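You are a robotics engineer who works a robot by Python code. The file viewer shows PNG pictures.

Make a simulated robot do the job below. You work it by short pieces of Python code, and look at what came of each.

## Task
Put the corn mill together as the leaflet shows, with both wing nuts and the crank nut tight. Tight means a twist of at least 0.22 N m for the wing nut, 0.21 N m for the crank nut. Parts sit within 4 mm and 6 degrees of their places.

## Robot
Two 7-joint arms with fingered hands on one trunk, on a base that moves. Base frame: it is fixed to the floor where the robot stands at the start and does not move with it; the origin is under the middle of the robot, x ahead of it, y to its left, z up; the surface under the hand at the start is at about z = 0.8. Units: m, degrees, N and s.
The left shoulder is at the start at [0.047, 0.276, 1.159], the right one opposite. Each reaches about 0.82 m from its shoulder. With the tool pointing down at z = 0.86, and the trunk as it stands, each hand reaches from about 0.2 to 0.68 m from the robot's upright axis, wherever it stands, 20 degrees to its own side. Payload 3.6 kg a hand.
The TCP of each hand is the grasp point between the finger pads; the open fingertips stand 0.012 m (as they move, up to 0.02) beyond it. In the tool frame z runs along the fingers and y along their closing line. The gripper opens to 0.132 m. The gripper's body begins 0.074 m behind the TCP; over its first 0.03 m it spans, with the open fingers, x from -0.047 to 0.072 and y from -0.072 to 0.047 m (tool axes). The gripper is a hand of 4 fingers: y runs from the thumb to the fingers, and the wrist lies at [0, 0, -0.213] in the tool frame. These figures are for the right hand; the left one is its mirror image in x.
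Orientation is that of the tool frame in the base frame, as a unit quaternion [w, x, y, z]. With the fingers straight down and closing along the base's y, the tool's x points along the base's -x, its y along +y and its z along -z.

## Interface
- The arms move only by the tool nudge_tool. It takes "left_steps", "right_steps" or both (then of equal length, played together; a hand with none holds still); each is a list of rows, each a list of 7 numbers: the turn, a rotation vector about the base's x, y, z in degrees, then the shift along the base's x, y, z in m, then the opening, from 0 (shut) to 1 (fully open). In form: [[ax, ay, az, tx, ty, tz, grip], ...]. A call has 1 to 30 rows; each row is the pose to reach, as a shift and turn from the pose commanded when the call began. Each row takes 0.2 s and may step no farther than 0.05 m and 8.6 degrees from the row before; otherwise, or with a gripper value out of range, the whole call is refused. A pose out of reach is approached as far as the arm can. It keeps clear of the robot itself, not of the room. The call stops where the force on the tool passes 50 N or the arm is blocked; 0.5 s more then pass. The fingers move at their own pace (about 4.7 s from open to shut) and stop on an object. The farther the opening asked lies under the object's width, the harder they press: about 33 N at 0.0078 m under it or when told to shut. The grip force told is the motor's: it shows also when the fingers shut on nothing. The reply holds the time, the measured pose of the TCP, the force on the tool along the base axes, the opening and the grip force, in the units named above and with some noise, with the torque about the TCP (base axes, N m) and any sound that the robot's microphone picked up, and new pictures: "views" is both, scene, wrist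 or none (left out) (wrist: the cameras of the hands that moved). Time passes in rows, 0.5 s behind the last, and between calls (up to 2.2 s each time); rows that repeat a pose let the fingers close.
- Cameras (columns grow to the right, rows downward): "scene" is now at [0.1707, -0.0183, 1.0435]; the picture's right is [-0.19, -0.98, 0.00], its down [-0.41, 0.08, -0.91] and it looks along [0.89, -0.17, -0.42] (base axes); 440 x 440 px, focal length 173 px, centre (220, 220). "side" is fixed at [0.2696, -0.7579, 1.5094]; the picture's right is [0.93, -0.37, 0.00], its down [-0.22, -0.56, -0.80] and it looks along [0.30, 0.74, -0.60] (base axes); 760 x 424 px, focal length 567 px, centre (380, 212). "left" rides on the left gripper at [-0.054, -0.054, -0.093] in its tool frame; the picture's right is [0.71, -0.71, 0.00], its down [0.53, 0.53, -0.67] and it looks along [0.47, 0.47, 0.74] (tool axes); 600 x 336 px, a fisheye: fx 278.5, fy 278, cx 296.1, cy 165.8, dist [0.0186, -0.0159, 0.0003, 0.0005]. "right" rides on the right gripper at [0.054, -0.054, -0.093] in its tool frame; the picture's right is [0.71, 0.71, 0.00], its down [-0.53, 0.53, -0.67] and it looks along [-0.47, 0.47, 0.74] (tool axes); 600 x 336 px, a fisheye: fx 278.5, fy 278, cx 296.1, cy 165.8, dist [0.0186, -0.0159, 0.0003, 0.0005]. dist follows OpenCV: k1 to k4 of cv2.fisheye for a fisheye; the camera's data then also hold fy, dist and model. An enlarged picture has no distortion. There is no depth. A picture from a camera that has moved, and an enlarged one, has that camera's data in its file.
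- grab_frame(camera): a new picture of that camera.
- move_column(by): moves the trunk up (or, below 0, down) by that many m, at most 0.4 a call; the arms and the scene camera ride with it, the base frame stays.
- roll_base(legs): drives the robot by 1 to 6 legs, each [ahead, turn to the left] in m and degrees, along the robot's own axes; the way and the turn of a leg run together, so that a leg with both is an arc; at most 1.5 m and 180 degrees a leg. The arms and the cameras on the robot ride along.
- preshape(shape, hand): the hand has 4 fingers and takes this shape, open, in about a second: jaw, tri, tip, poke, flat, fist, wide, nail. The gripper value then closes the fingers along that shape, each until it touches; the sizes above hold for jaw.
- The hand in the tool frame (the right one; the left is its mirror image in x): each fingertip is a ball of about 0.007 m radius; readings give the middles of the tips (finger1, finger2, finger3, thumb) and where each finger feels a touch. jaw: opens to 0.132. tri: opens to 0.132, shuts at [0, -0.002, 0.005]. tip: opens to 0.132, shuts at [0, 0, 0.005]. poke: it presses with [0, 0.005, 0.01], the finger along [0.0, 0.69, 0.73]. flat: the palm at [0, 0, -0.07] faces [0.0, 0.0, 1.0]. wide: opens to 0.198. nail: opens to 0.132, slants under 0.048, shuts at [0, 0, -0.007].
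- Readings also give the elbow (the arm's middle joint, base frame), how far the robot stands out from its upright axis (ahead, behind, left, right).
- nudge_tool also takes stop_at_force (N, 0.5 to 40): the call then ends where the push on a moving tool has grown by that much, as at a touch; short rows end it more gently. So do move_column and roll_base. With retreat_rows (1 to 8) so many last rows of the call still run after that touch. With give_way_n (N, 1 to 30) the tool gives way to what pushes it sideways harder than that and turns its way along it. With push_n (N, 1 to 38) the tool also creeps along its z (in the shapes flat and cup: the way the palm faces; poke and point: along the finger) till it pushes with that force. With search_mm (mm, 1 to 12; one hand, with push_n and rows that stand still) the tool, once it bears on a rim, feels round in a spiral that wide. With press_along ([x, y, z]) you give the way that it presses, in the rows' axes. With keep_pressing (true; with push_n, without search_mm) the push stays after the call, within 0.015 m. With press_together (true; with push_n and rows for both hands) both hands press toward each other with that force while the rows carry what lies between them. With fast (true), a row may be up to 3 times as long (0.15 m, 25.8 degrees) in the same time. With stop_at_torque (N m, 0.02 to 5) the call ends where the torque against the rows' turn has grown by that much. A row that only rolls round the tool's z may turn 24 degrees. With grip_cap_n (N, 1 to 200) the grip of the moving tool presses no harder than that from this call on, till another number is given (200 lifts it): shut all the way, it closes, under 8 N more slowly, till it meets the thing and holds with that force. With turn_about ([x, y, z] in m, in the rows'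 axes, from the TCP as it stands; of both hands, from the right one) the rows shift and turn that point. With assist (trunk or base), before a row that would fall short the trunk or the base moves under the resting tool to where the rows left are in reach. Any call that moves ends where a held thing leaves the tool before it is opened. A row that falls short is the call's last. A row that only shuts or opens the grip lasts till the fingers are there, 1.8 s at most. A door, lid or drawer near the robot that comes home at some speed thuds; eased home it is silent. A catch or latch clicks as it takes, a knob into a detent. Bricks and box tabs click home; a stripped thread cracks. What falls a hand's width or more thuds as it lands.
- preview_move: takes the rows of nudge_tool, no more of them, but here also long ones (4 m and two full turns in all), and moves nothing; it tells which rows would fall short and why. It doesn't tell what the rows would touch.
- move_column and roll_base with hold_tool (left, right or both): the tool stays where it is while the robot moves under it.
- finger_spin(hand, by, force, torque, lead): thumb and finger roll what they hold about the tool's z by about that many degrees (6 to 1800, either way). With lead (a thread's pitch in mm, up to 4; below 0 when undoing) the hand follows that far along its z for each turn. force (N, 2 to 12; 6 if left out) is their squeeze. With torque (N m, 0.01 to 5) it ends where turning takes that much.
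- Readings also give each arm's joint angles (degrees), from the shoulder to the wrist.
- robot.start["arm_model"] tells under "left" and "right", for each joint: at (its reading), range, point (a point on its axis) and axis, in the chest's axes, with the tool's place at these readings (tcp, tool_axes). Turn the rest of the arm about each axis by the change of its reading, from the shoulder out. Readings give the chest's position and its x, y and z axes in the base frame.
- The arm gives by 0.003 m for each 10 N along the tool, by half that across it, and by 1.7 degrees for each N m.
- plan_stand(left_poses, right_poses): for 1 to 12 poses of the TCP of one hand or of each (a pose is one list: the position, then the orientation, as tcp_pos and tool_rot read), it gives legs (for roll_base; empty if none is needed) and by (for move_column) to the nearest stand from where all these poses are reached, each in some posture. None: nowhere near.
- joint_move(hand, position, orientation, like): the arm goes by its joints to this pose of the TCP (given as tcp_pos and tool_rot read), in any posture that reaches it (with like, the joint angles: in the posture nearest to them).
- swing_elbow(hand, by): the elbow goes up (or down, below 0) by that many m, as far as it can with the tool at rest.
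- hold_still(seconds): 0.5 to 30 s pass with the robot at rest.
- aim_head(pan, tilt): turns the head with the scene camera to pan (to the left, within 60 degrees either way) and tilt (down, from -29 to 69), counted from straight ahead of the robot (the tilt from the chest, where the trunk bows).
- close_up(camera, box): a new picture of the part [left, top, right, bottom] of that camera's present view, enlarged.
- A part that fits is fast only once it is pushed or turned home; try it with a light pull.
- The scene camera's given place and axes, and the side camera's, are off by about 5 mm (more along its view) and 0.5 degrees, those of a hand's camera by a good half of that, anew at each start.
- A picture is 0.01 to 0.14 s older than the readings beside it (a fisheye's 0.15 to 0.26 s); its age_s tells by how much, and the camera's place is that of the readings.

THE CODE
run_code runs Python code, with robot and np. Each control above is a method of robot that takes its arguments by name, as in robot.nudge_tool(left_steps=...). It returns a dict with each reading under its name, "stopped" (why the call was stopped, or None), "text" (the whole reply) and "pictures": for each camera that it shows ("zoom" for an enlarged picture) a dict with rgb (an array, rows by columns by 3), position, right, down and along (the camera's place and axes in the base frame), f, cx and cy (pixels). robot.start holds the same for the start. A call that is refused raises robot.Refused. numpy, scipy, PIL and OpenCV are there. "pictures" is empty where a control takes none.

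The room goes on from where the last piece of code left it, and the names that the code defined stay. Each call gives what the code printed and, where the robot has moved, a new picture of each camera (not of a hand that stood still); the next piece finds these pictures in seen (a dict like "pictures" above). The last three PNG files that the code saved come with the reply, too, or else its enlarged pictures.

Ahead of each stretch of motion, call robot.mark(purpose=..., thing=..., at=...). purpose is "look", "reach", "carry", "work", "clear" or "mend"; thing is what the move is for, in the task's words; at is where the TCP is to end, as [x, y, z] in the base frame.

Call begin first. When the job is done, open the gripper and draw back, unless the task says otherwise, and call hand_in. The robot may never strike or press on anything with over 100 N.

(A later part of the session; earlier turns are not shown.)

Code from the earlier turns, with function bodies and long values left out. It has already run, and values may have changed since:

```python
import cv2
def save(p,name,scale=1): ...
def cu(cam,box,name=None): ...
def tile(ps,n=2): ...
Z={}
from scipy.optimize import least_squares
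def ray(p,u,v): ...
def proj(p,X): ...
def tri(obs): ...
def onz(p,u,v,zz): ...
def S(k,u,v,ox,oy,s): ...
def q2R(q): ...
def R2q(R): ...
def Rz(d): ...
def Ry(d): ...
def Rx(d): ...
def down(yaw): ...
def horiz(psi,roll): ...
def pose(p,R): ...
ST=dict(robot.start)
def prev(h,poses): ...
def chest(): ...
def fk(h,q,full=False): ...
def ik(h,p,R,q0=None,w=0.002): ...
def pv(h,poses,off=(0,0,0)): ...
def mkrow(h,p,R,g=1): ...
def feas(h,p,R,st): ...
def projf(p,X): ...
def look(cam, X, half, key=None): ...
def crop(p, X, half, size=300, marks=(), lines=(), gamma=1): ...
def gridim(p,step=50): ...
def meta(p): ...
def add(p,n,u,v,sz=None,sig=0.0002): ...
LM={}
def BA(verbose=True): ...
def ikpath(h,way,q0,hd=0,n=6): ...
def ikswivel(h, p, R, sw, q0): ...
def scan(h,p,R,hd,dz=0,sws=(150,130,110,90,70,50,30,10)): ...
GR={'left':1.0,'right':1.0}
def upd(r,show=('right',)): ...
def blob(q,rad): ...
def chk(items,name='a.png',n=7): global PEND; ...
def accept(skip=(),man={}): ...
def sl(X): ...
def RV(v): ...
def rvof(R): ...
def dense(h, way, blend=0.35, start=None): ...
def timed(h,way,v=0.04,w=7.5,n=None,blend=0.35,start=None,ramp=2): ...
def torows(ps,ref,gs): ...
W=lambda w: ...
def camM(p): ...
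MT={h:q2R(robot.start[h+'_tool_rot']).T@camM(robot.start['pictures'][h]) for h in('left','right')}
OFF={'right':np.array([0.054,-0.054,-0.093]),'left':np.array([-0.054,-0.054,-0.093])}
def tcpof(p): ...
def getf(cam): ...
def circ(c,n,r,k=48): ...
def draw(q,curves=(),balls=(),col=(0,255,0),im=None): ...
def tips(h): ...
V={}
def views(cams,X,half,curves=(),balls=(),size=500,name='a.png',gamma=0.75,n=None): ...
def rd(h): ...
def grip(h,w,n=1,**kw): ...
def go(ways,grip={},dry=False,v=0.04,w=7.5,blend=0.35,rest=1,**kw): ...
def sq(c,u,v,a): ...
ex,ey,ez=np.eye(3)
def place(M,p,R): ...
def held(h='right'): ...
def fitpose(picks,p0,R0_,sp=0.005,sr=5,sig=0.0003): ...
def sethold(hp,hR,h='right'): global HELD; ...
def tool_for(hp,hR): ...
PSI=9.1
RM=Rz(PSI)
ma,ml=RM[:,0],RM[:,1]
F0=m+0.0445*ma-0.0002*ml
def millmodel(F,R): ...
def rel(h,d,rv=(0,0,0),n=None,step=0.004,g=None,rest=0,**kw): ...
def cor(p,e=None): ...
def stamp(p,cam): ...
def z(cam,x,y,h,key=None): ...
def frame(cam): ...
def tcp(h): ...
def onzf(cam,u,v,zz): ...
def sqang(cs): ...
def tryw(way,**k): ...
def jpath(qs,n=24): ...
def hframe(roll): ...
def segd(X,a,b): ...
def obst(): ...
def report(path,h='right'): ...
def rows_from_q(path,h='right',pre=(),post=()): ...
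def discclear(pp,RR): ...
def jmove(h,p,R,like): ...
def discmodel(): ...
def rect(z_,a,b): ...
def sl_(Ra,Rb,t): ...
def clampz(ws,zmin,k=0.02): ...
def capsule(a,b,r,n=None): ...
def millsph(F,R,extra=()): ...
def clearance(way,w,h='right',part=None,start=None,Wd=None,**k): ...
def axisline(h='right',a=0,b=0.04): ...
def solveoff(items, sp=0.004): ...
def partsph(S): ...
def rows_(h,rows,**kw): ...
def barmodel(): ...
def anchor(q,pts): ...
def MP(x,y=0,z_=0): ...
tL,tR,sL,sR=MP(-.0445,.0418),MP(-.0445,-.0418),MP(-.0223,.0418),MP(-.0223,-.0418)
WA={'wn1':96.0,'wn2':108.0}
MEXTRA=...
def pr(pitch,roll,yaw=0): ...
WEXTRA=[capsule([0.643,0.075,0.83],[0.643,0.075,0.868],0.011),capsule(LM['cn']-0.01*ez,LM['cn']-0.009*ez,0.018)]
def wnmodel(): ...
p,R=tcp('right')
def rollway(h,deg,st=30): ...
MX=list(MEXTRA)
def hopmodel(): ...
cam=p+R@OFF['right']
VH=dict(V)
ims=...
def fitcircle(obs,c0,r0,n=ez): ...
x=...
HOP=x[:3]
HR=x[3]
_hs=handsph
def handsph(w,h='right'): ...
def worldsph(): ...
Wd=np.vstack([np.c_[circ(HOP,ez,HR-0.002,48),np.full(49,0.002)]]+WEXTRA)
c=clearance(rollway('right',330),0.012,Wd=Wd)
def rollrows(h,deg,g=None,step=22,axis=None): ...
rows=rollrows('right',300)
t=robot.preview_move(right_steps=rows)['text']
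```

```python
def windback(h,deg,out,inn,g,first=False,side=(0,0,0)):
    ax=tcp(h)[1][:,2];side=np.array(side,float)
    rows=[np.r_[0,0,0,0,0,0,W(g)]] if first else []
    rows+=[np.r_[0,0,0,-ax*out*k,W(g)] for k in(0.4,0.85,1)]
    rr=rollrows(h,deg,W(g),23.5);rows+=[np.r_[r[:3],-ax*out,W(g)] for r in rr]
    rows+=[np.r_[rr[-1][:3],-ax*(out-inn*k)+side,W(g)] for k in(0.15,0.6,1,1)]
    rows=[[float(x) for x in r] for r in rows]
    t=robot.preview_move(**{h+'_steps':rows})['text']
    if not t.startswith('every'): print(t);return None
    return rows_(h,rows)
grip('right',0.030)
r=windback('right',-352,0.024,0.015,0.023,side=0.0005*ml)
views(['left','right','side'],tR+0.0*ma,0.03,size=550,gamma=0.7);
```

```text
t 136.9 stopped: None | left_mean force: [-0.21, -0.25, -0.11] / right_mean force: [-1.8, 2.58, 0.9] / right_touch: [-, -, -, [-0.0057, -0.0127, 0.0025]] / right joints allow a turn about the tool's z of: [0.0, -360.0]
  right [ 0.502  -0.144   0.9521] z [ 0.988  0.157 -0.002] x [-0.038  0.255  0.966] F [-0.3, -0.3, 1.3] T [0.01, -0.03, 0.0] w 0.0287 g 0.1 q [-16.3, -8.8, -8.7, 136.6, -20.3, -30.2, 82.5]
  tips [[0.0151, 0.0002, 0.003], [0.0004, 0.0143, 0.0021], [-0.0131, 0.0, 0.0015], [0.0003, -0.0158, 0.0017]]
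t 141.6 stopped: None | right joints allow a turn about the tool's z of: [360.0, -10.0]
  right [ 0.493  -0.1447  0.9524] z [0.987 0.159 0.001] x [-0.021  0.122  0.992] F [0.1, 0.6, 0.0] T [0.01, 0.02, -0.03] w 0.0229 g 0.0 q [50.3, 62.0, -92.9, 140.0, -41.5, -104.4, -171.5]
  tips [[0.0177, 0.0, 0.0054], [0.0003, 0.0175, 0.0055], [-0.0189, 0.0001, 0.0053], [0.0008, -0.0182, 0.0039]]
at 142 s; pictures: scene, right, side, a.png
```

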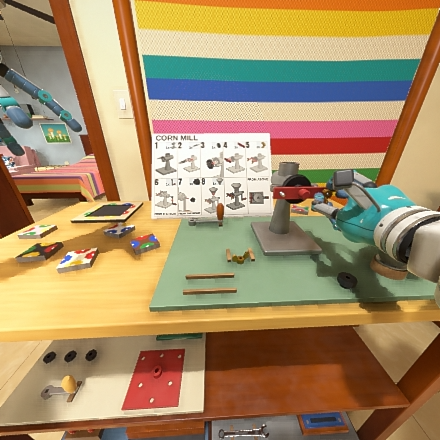

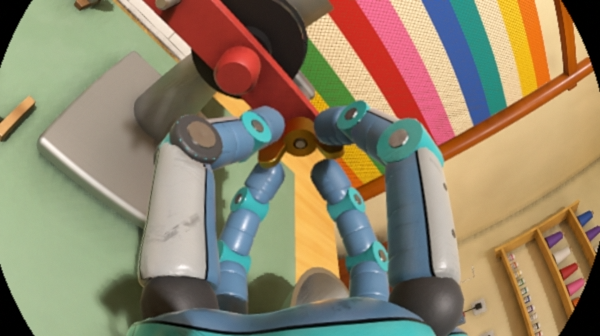

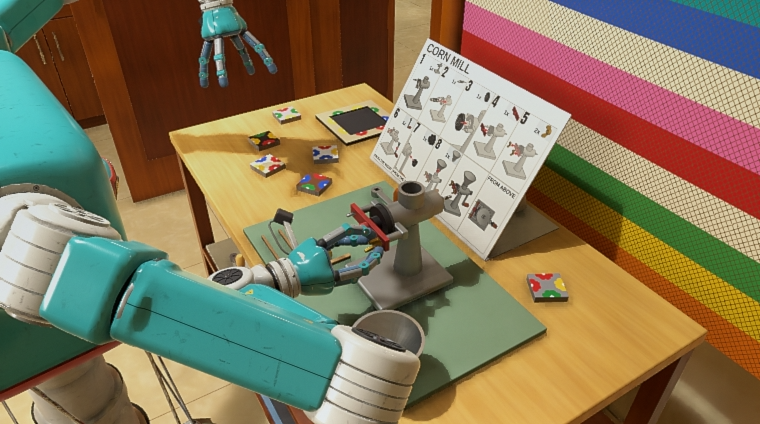

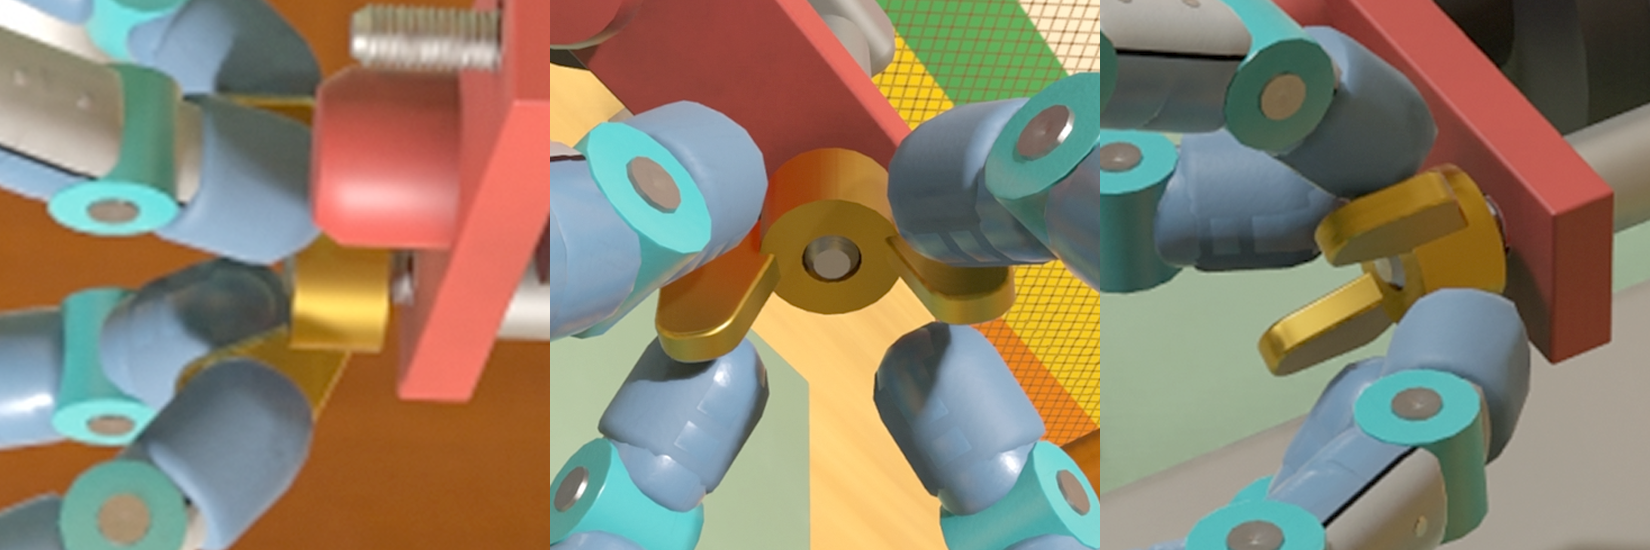

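```python
def stroke(h,deg,tq,**kw):
    rows=rollrows(h,deg,step=kw.pop('step',23.5))
    t=robot.preview_move(**{h+'_steps':rows})['text']
    if not t.startswith('every'): print(t);return None
    R0_=tcp(h)[1];r=rows_(h,rows,stop_at_torque=tq,**kw)
    print('  turned (mod 360)',rvof(R0_.T@tcp(h)[1]).round(1),'Tz',round(float(np.array(r[h+'_ft_torque'])@R0_[:,2]),3));return r
r=stroke('right',345,0.2)
views(['left','right','side'],tR+0.0*ma,0.03,size=550,gamma=0.7);
```

```text
t 145.1 stopped: None | right_touch: [[0.0163, 0.0043, 0.005], -, [-0.0162, -0.0044, 0.0054], -] / right joints allow a turn about the tool's z of: [90.0, -360.0]
  right [ 0.4925 -0.1433  0.9512] z [0.987 0.163 0.   ] x [-0.061  0.367  0.928] F [-0.1, 0.3, 1.0] T [-0.03, -0.03, 0.01] w 0.0234 g 0.0 q [-11.1, 17.3, -21.6, 137.8, -44.7, -45.7, 116.0]
  tips [[0.0193, -0.0002, 0.0045], [0.0003, 0.0175, 0.0055], [-0.018, -0.0001, 0.0055], [-0.0003, -0.0189, 0.0058]]
  turned (mod 360) [  0.3  -0.  -14.7] Tz -0.034
at 145 s; pictures: scene, right, side, a.png
```

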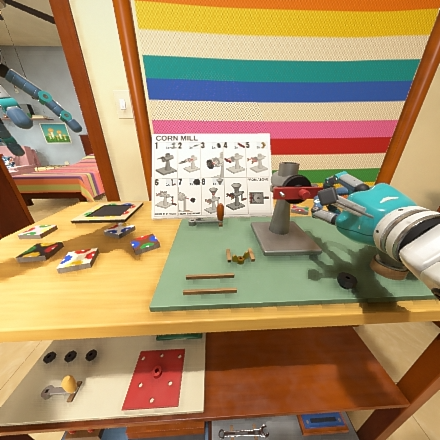

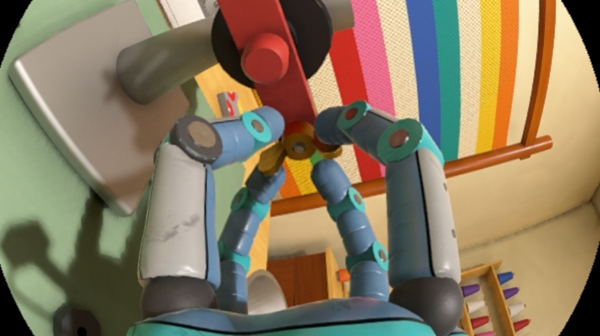

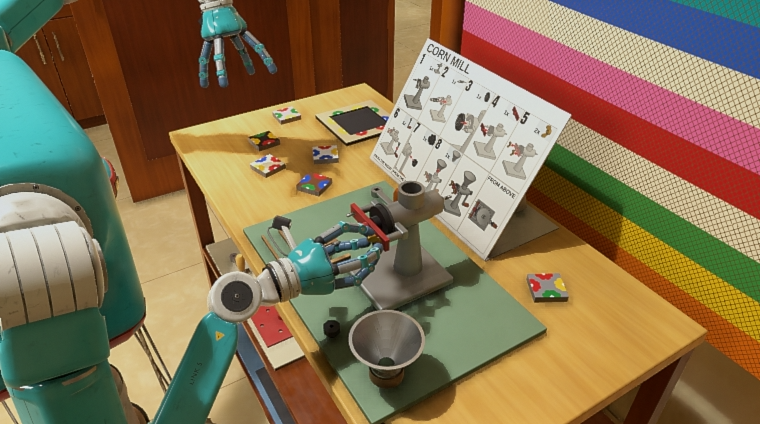

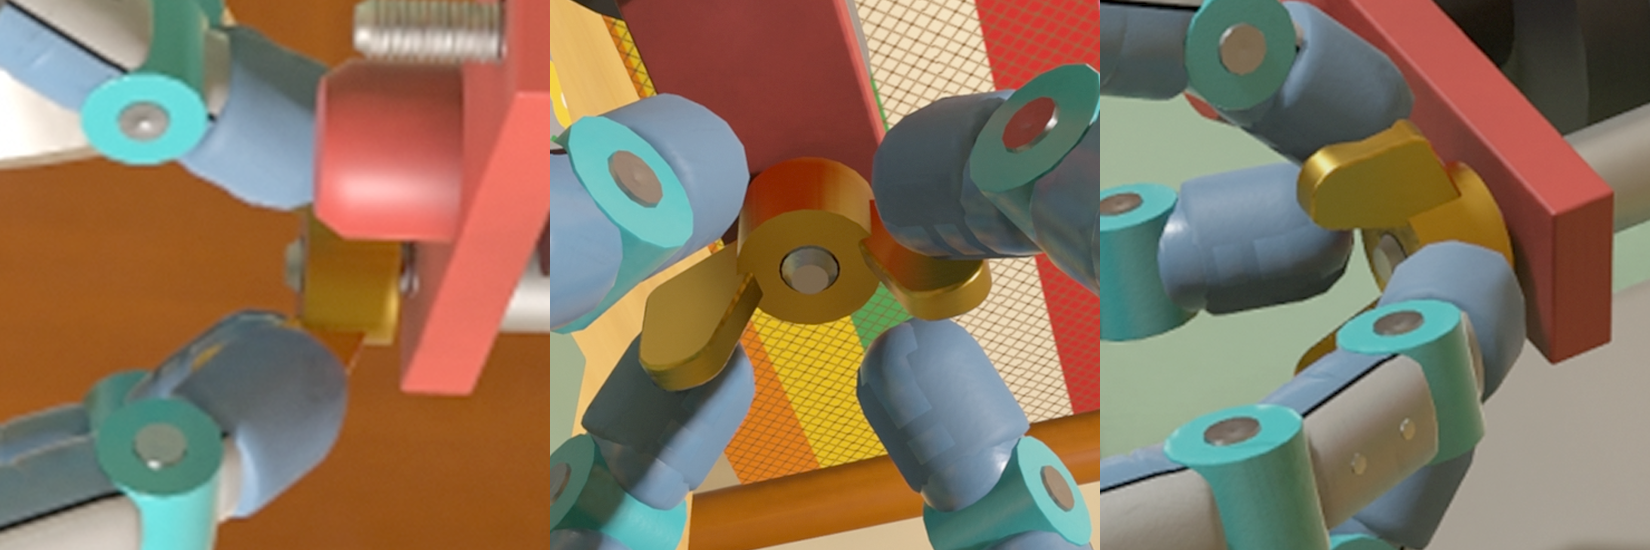

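```python
r=stroke('right',65,0.2)
if r and not r['stopped']:
    r=windback('right',-372,0.015,0.0165,0.023)
    if r and not r['stopped'] and abs(r['right_ft_force'][0])<2.5: r=stroke('right',365,0.2)
views(['left','right','side'],tR+0.0*ma,0.03,size=550,gamma=0.7);
```

```text
t 146.3 stopped: None | right_touch: [[0.0148, 0.0044, 0.0051], -, [-0.0167, -0.0051, 0.0045], -] / right joints allow a turn about the tool's z of: [10.0, -360.0]
  right [ 0.4938 -0.1423  0.9519] z [ 0.986  0.167 -0.002] x [ 0.116 -0.674  0.729] F [1.1, 1.3, 1.4] T [-0.06, -0.03, 0.01] w 0.0228 g 0.1 q [-17.2, -4.4, -11.5, 137.7, -25.7, -31.5, 148.5]
  tips [[0.0178, 0.0002, 0.0049], [0.0003, 0.0175, 0.0055], [-0.018, -0.0001, 0.0055], [-0.0003, -0.0189, 0.0058]]
  turned (mod 360) [ 0.2 -0.2 65. ] Tz -0.064
t 151.2 stopped: None | right joints allow a turn about the tool's z of: [360.0, -50.0]
  right [ 0.4919 -0.1429  0.9499] z [ 0.986  0.164 -0.   ] x [ 0.085 -0.507  0.858] F [0.8, 0.1, 0.7] T [-0.01, -0.02, -0.03] w 0.0233 g 0.0 q [39.1, 61.5, -80.4, 140.0, -44.3, -98.0, -140.5]
  tips [[0.0178, 0.0002, 0.0049], [0.0003, 0.0175, 0.0055], [-0.018, -0.0001, 0.0055], [-0.0003, -0.0189, 0.0058]]
t 155.1 stopped: None | right_touch: [[0.0163, 0.0047, 0.0044], -, [-0.0164, -0.0055, 0.0054], -] / right joints allow a turn about the tool's z of: [10.0, -360.0]
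  right [ 0.494  -0.1431  0.952 ] z [0.987 0.162 0.004] x [ 0.092 -0.582  0.808] F [0.2, -0.1, 0.8] T [-0.05, -0.02, -0.01] w 0.023 g 0.1 q [-17.5, -6.7, -10.6, 137.3, -23.8, -30.0, 138.1]
  tips [[0.0197, -0.0004, 0.0053], [0.0003, 0.0175, 0.0055], [-0.0177, -0.0005, 0.0061], [-0.0003, -0.0189, 0.0058]]
  turned (mod 360) [0.  0.3 5.2] Tz -0.053
at 155 s; pictures: scene, right, side, a.png
```

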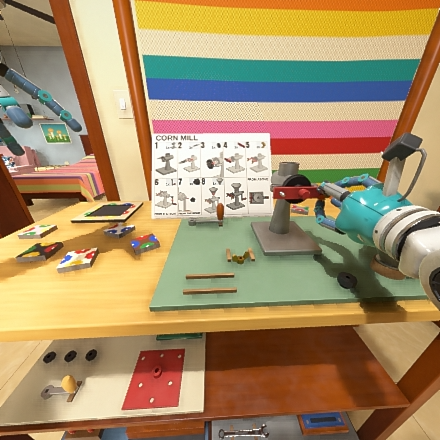

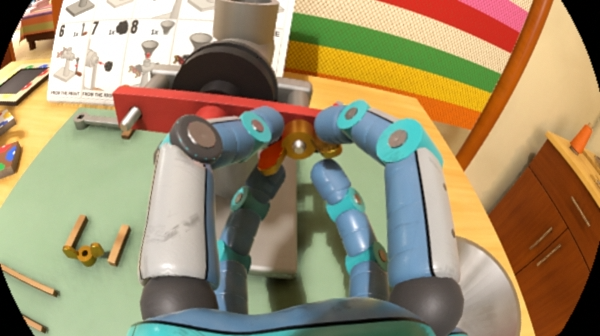

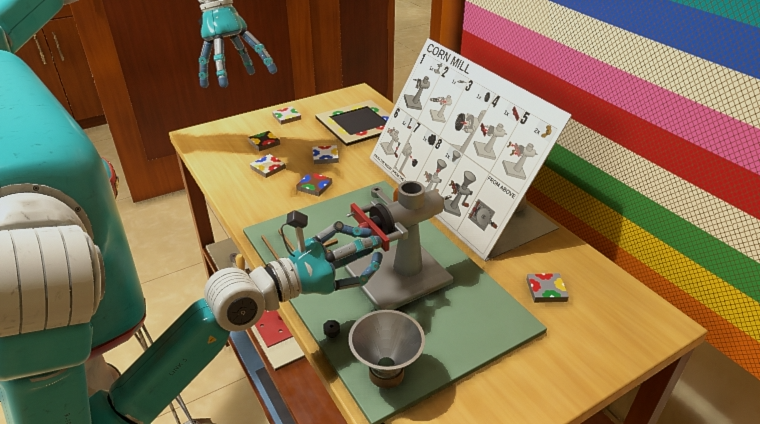

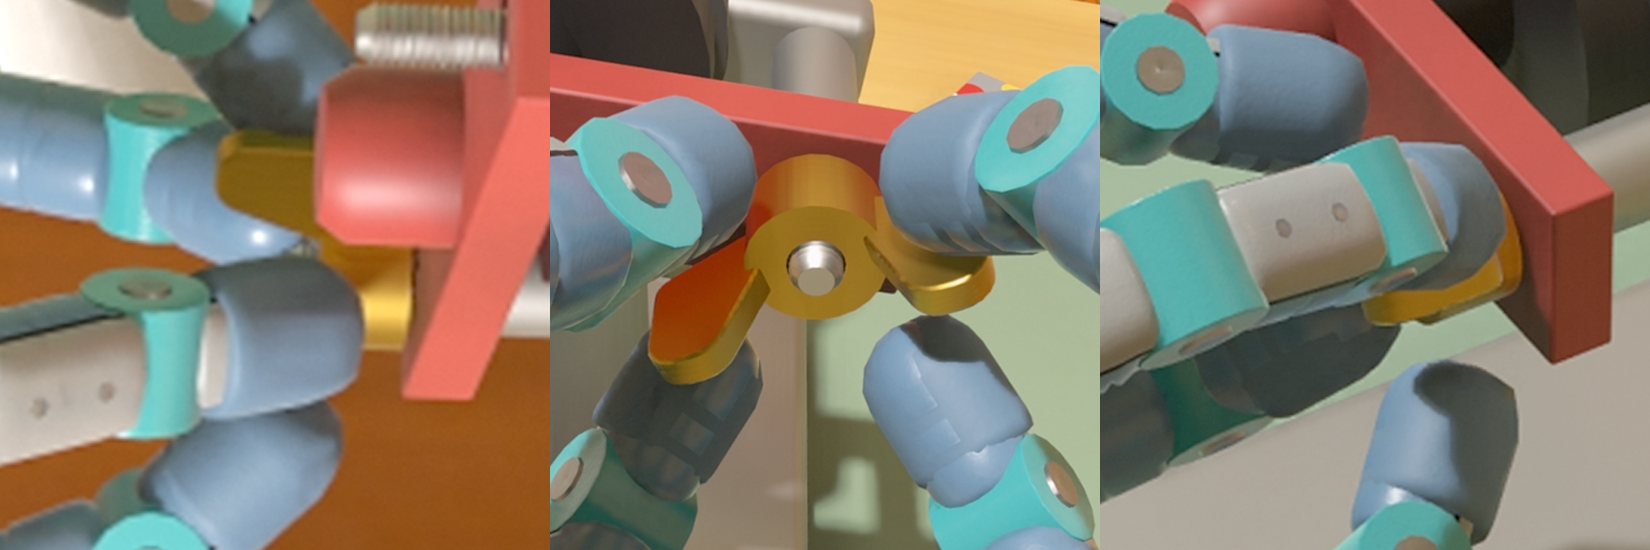

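```python
r=windback('right',-282,0.015,0.0162,0.023,side=0.0003*ez)
if r and not r['stopped'] and abs(r['right_ft_force'][0])<2.5: r=stroke('right',240,0.17,step=8.4)
views(['left','right','side'],tR+0.0*ma,0.03,size=550,gamma=0.7);
```

```text
t 159.4 stopped: None | right joints allow a turn about the tool's z of: [280.0, -130.0]
  right [ 0.4949 -0.1432  0.9521] z [0.986 0.165 0.006] x [ 0.154 -0.902 -0.404] F [0.2, 0.5, 0.0] T [-0.01, 0.01, -0.02] w 0.0233 g 0.0 q [20.3, 56.1, -59.3, 139.1, -48.3, -85.2, -68.7]
  tips [[0.0197, -0.0004, 0.0053], [0.0003, 0.0175, 0.0055], [-0.0192, -0.0003, 0.0049], [-0.0003, -0.0189, 0.0058]]
t 165.8 stopped: None | right_touch: [-, [-0.0053, 0.0155, 0.0047], -, [0.0056, -0.0156, 0.005]] / right joints allow a turn about the tool's z of: [40.0, -360.0]
  right [ 0.4959 -0.143   0.9515] z [0.987 0.16  0.008] x [-0.025  0.104  0.994] F [-0.7, -0.1, 0.0] T [-0.05, 0.02, 0.0] w 0.0235 g 0.0 q [-15.5, 1.4, -13.8, 137.0, -33.7, -33.9, 110.7]
  tips [[0.0197, -0.0004, 0.0053], [0.0003, 0.0175, 0.0055], [-0.0192, -0.0003, 0.0049], [0.0001, -0.0181, 0.0045]]
  turned (mod 360) [  -0.1    0.4 -120. ] Tz -0.046
at 166 s; pictures: scene, right, side, a.png
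```

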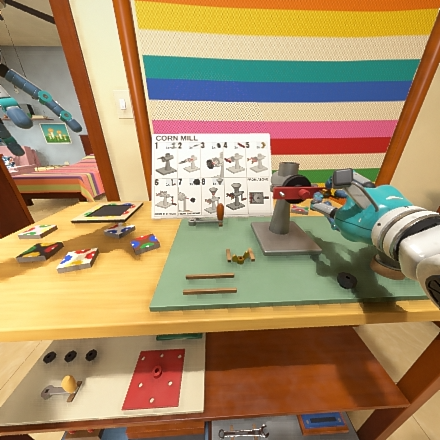

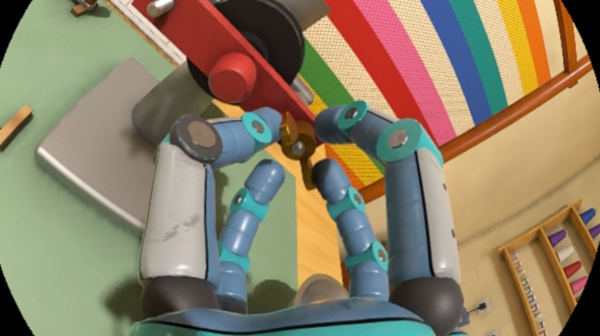

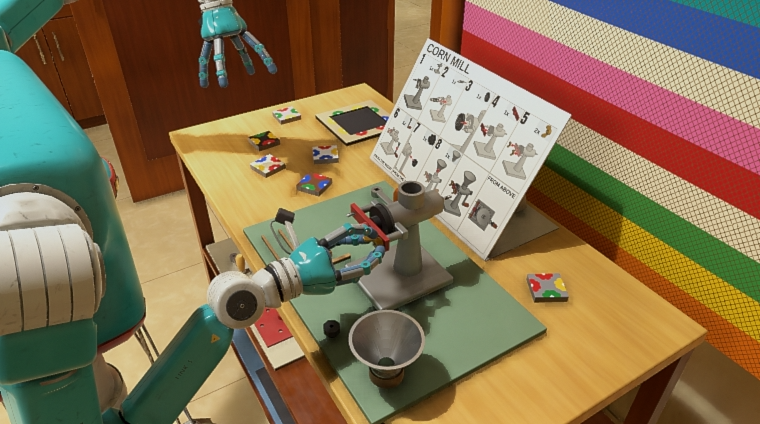

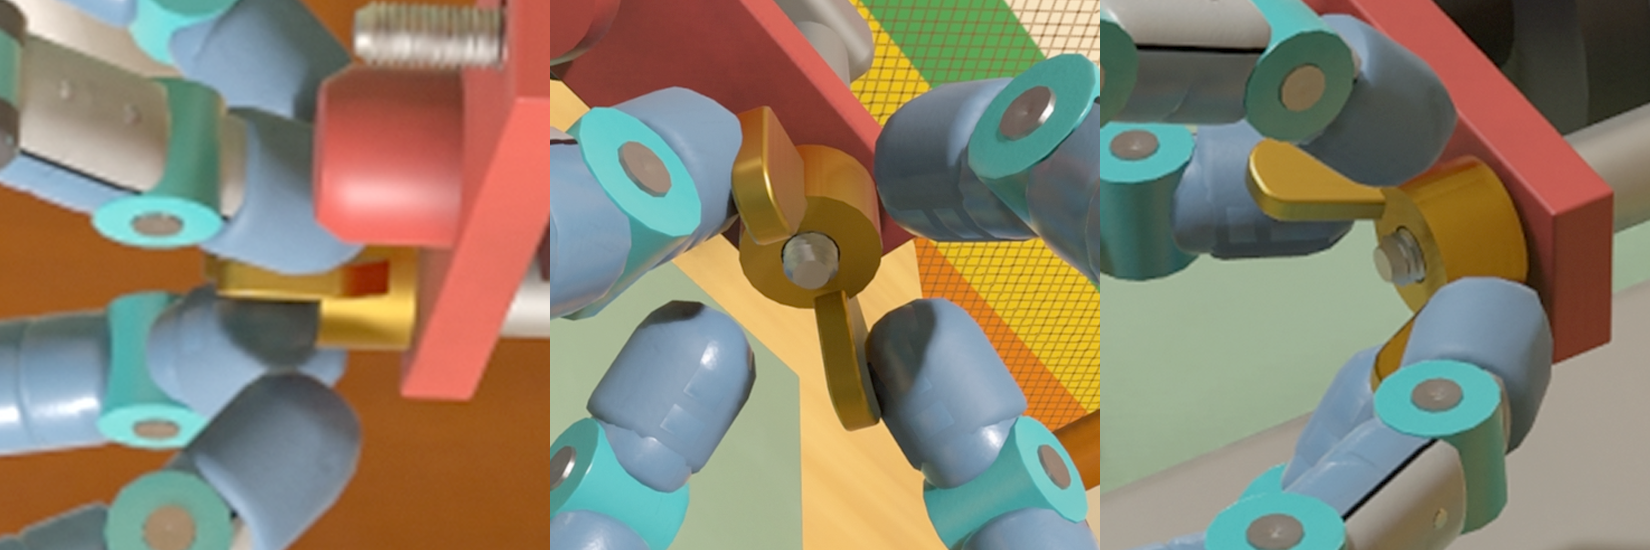

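```python
r=stroke('right',38,0.17,step=6)
```

```text
t 167.6 stopped: None | right_touch: [-, [-0.0047, 0.0161, 0.0054], -, [0.0052, -0.0157, 0.0056]] / right joints allow a turn about the tool's z of: [0.0, -360.0]
  right [ 0.4942 -0.1419  0.9508] z [0.987 0.16  0.01 ] x [ 0.076 -0.52   0.85 ] F [0.4, 0.2, 0.4] T [-0.03, -0.01, 0.0] w 0.0236 g 0.1 q [-18.0, -9.5, -9.3, 136.8, -20.1, -28.0, 128.5]
  tips [[0.0197, -0.0004, 0.0053], [0.0, 0.0184, 0.0058], [-0.0192, -0.0003, 0.0049], [0.0001, -0.0181, 0.0045]]
  turned (mod 360) [ 0.   0.1 37.8] Tz -0.031
at 168 s; pictures: scene, right, side
```

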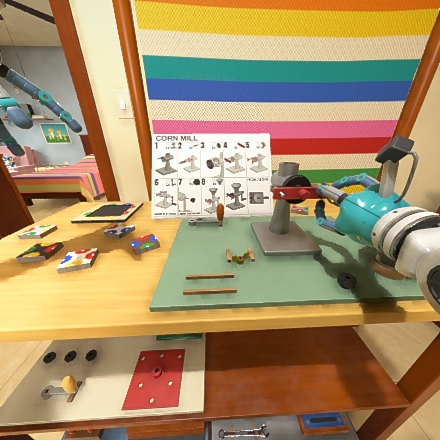

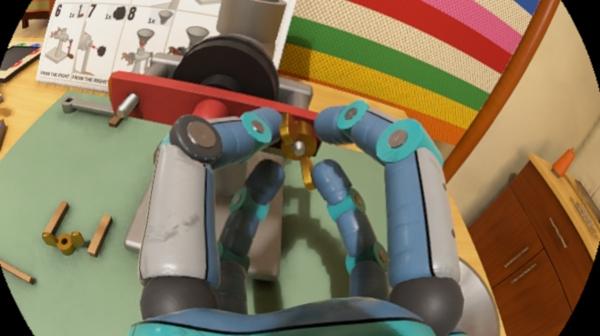

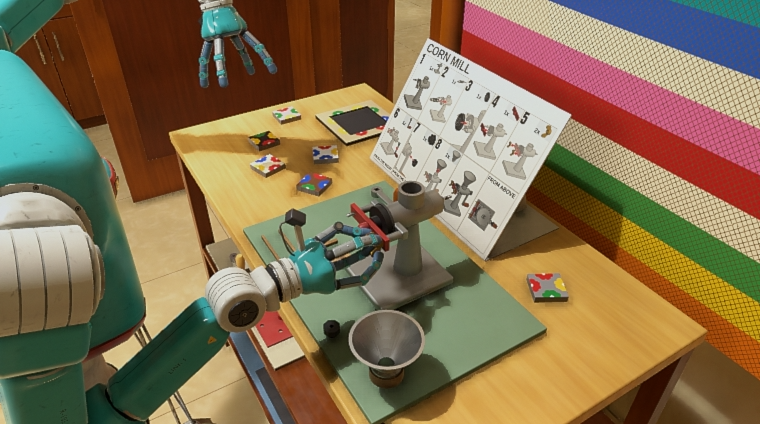

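```python
r=windback('right',-282,0.015,0.0157,0.023,side=0.0003*ez)
if r and not r['stopped'] and abs(r['right_ft_force'][0])<2.5: r=stroke('right',225,0.17,step=8)
views(['left','right','side'],tR+0.0*ma,0.03,size=550,gamma=0.7);
```

```text
t 171.6 stopped: None | right joints allow a turn about the tool's z of: [280.0, -130.0]
  right [ 0.4953 -0.1434  0.9508] z [0.987 0.163 0.01 ] x [ 0.156 -0.927 -0.34 ] F [0.0, -0.9, -0.6] T [-0.03, -0.02, 0.04] w 0.0242 g 0.1 q [19.1, 55.2, -58.0, 138.7, -49.0, -84.2, -73.3]
  tips [[0.0197, -0.0004, 0.0053], [0.0, 0.0181, 0.0053], [-0.0192, -0.0003, 0.0049], [0.0001, -0.0184, 0.0048]]
t 178.6 stopped: stopped in row 29 (right hand): the torque grew by the amount asked; the commanded pose is now the measured one | right_touch: [[0.0172, 0.0048, 0.006], -, [-0.0159, -0.0041, 0.0053], -] / right joints allow a turn about the tool's z of: [50.0, -350.0] / stopped in row 29 (right hand): the torque grew by the amount asked; the commanded pose is now the measured one
  right [ 0.4965 -0.1433  0.9524] z [0.987 0.16  0.009] x [-0.097  0.553  0.828] F [1.3, -1.3, 0.8] T [-0.11, -0.03, 0.01] w 0.0241 g 0.0 q [-13.8, 7.4, -16.6, 137.2, -39.1, -37.9, 91.8]
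  tips [[0.0197, -0.0004, 0.0053], [0.0, 0.0181, 0.0053], [-0.0185, 0.0002, 0.0049], [0.0001, -0.0184, 0.0048]]
  turned (mod 360) [  -0.2    0.  -144. ] Tz -0.113
at 179 s; pictures: scene, right, side, a.png
```

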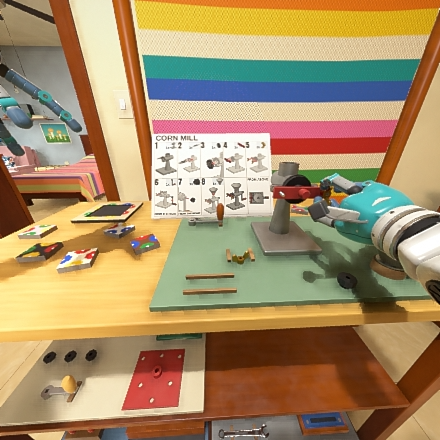

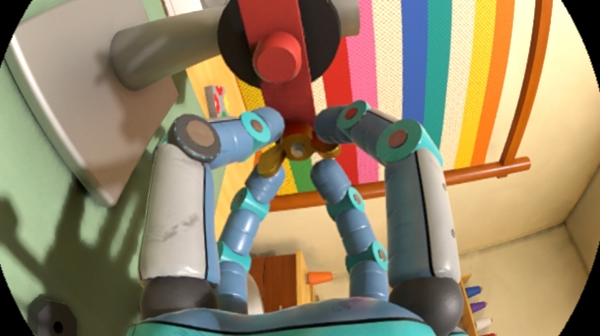

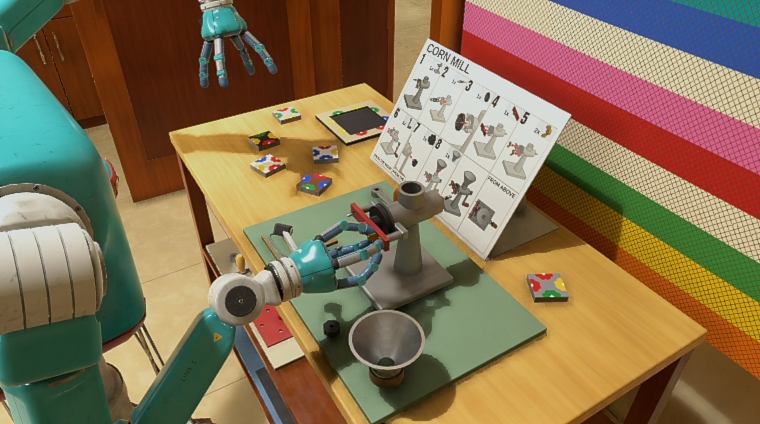

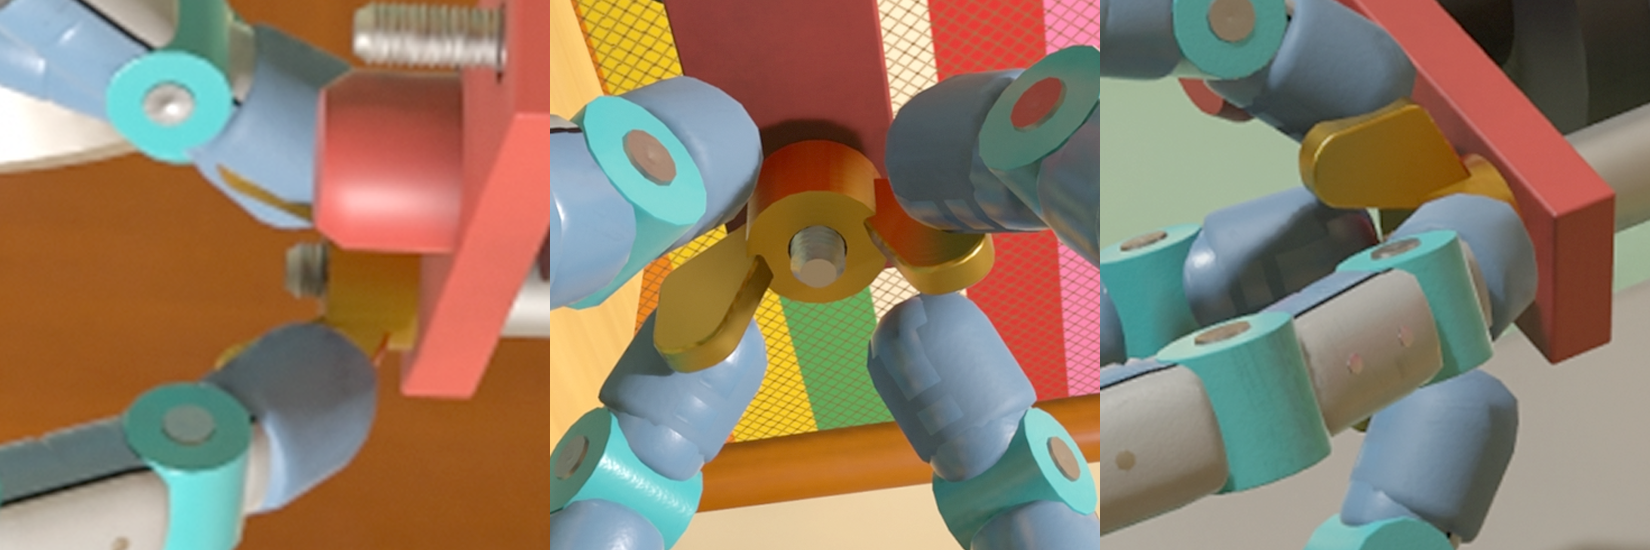

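```python
def tighten(h,target,maxdeg,step=6):
    tot=0;last=None;st=step
    while tot<maxdeg:
        ax=tcp(h)[1][:,2]
        r=robot.nudge_tool(**{h+'_steps':[[float(x) for x in np.r_[ax*st*k,0,0,0,GR[h]]] for k in(0.5,1)]});upd(r,())
        tot+=st;T=-float(np.array(r[h+'_ft_torque'])@ax);print('   deg',round(tot,1),'T',round(T,3),'F',r[h+'_ft_force'])
        if T>=target or r['stopped'] or 'out of reach' in r['text']: break
        if last is not None and T>last+0.02: st=float(np.clip((target+0.02-T)/((T-last)/st),2,10))
        last=T
    return T
T=tighten('right',0.32,44)
views(['left','right','side'],tR+0.0*ma,0.03,size=550,gamma=0.7);
```

```text
t 179.4 stopped: None | right_touch: [[0.0168, 0.0044, 0.005], -, [-0.0169, -0.0045, 0.0053], -] / right joints allow a turn about the tool's z of: [50.0, -350.0]
   deg 6 T 0.229 F [1.6, -0.1, -1.3]
t 180.2 stopped: None | right_touch: [[0.0161, 0.0038, 0.0056], -, [-0.0165, -0.0038, 0.0063], -] / right joints allow a turn about the tool's z of: [40.0, -360.0]
   deg 12 T 0.308 F [-1.2, -1.3, -0.2]
t 181.0 stopped: None | right_touch: [[0.0173, 0.0038, 0.0058], -, [-0.0164, -0.0041, 0.0055], -] / right joints allow a turn about the tool's z of: [40.0, -360.0]
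   deg 14.5 T 0.279 F [-0.8, -0.8, 0.6]
t 181.6 stopped: None | right_touch: [[0.0175, 0.0039, 0.0047], -, [-0.0173, -0.0036, 0.0048], -] / right joints allow a turn about the tool's z of: [40.0, -360.0]
   deg 16.9 T 0.311 F [1.1, -0.4, -1.2]
t 182.2 stopped: None | right_touch: [[0.0173, 0.0043, 0.0046], -, [-0.0172, -0.0043, 0.0046], -] / right joints allow a turn about the tool's z of: [30.0, -360.0]
   deg 19.2 T 0.309 F [0.7, -1.1, -1.3]
t 182.9 stopped: None | right_touch: [[0.0169, 0.0041, 0.005], -, [-0.017, -0.0035, 0.0046], -] / right joints allow a turn about the tool's z of: [30.0, -360.0]
   deg 21.4 T 0.349 F [1.4, -0.8, -1.2]
at 183 s; pictures: scene, right, side, a.png
```

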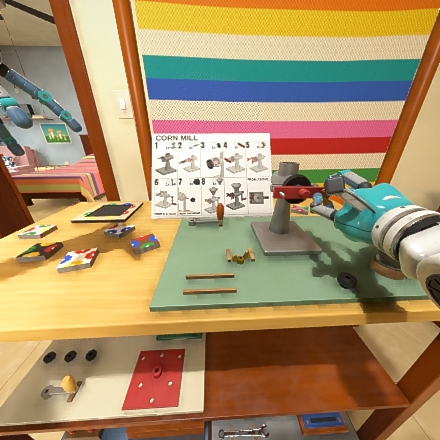

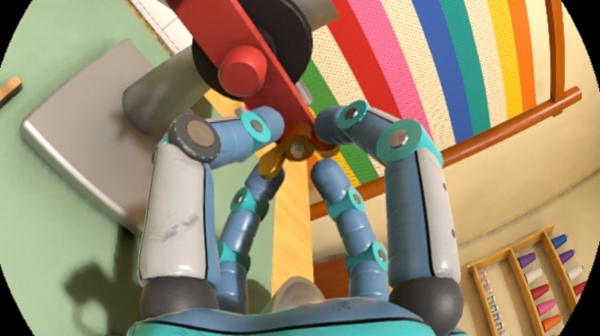

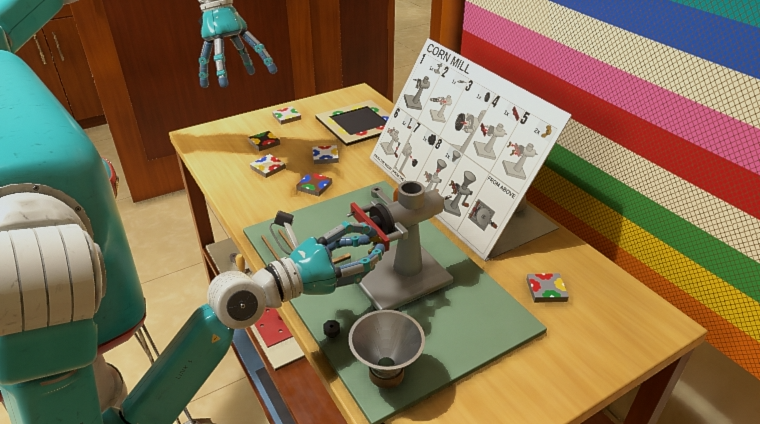

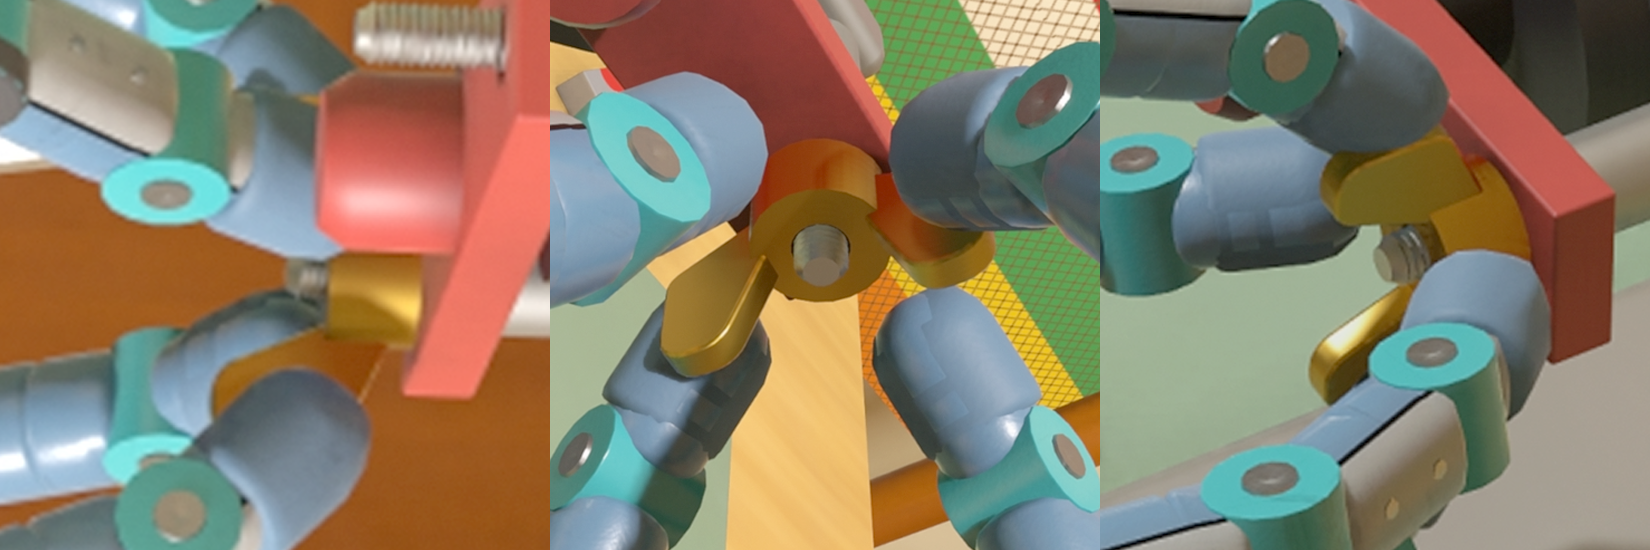

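```python
N1=LM['wn1']
def topview(q,X,half,zz,size=600,R=np.eye(3)):
    g=np.linspace(half,-half,size);A,B=np.meshgrid(g,g,indexing='ij')
    pts=np.stack([A,B,0*A],-1)@R.T+np.r_[X[:2],zz];uv=proj(cor(q),pts.reshape(-1,3)).reshape(size,size,2).astype(np.float32)-0.5
    return cv2.remap(q['rgb'],uv[...,0],uv[...,1],cv2.INTER_CUBIC)
Z['d_auger']['cam']='side';Z['r_auger']['cam']='right'
ims=[gridim(topview(q,N1,0.045,N1[2]-0.004,450,RM),25) for q in(Z['d_auger'],Z['r_auger'],look('left',N1,0.06),look('scene',N1,0.06))]
save(tile(ims,4),'a.png')
```

```text
at 183 s; pictures: a.png
```

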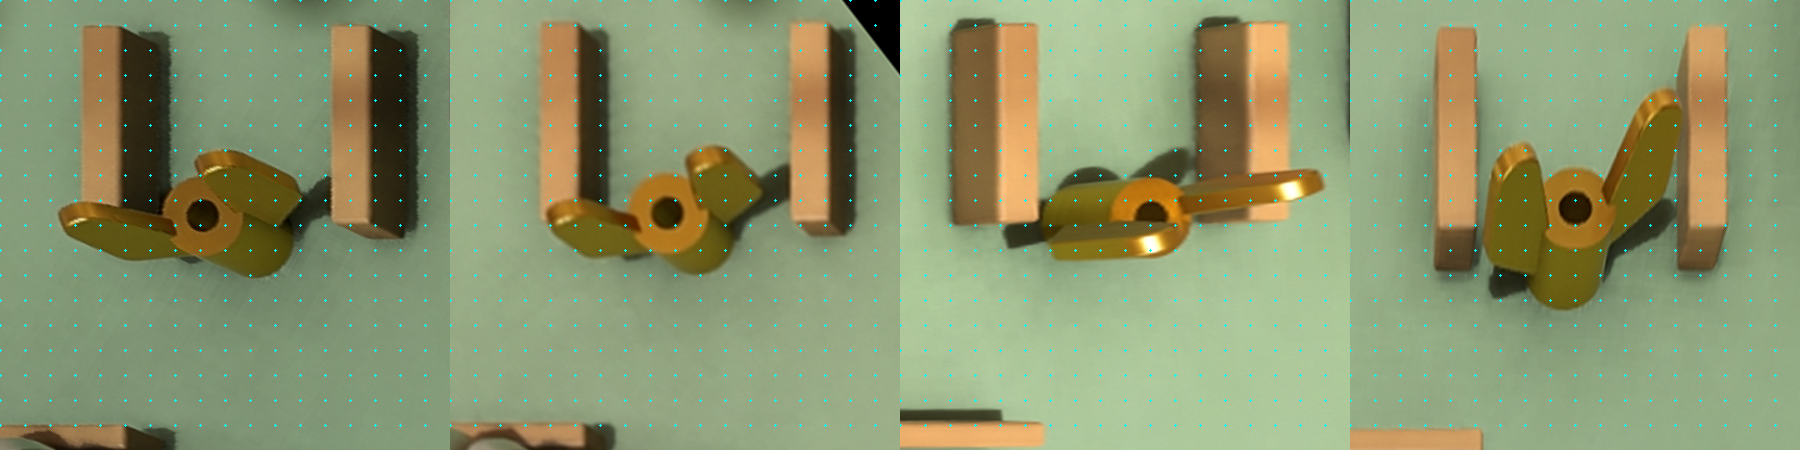

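```python
p,R=tcp('right')
def rollof(R): return rvof(pr(0,0).T@R)[2]
r0=rollof(R)%360;print(r0)
MEXTRA=MX+[np.c_[circ([-0.046,-0.0418,0],ex,0.015,12),np.full(13,0.005)]]
rl=PSI-(WA['wn1']+90-360);Rn=pr(90,rl);Gn=N1+0.0025*ez
pa=p-0.018*ma
opts={}
for nm,(a1,a2,a3) in {'a':(250,185,rl),'b':(230,160,rl),'c':(270,215,rl+10)}.items():
    opts[nm]=[(p-0.002*ma,pr(0,r0-12)),(pa-0.004*ma,pr(0,r0-14)),(pa+0.035*ml-0.012*ma-0.02*ez,pr(12,a1)),(np.array([0.452,-0.03,0.895]),pr(55,a2)),(Gn+[-0.005,0,0.055],pr(90,a3)),(Gn+0.03*ez,Rn)]
    print(nm,min(clearance(opts[nm],0.022)[4:]))
    if go({'right':opts[nm]},dry=True,w=8.4): break
```

```text
301.8173864434467
clear [-8, -8, -9, 0, 5, 8, 10, 9, 9, 9, 10, 13, 16, 15, 16, 16, 18, 16, 12, 10, 12, 16, 21, 28, 27, 20, 15, 12, 11, 12, 13, 14, 18, 23, 23, 23, 22, 21] zmin 0.843
a 5
24 rows: every row is in reach
at 183 s; pictures: scene, side
```

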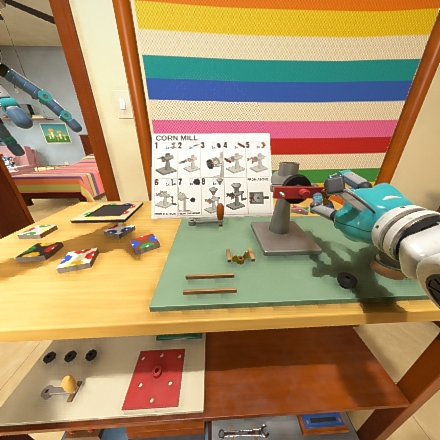

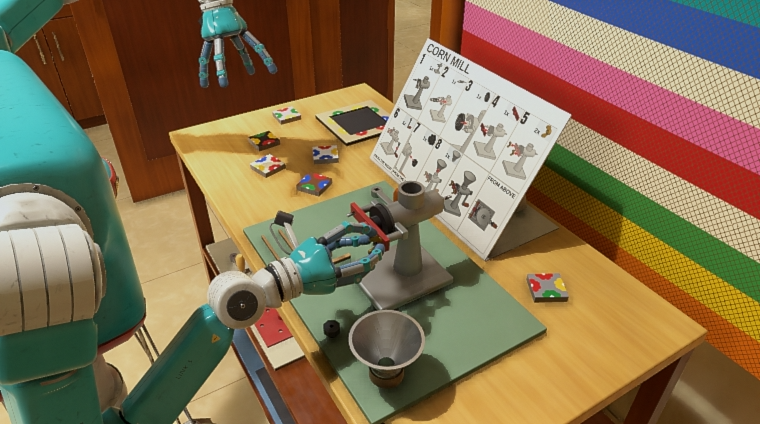

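```python
robot.mark(purpose='reach',thing='second wing nut',at=Gn.tolist())
go({'right':opts['a']},{'right':W(0.020)},w=8.4,rest=2)
print(tcp('right')[0]-N1,ST['right_elbow'],ST['right_fingertips'])
views(['scene','left','right'],N1+0.008*ez,0.04,place(wnmodel(),N1,Rz(WA['wn1']))+[axisline()],balls=tips('right'),size=600);
```

```text
t 187.1 stopped: None | right hand out of reach, approached as far as the arm can: row 18 (row 18: the arm would meet the robot's body; short by 0.009 m and 7.0 degrees) / right joints allow a turn about the tool's z of: [0.0, -150.0]
  right [ 0.4531 -0.0315  0.8953] z [ 0.542  0.134 -0.829] x [-0.649  0.694 -0.312] F [-0.2, -0.9, -0.4] T [-0.01, -0.03, -0.04] w 0.0203 g 0.1 q [18.9, -7.0, -19.4, 129.4, -18.5, -115.2, -16.4]
  miss [-10.8 -44.1  39.7] [ 16.19 -30.26 -27.63]
[-0.0108 -0.0441  0.0722] [0.2056, -0.189, 0.8493] [[0.0174, 0.0001, 0.0051], [0.0001, 0.0168, 0.0053], [-0.0164, -0.0004, 0.006], [-0.0007, -0.0169, 0.0052]]
at 187 s; pictures: scene, right, side, a.png
```

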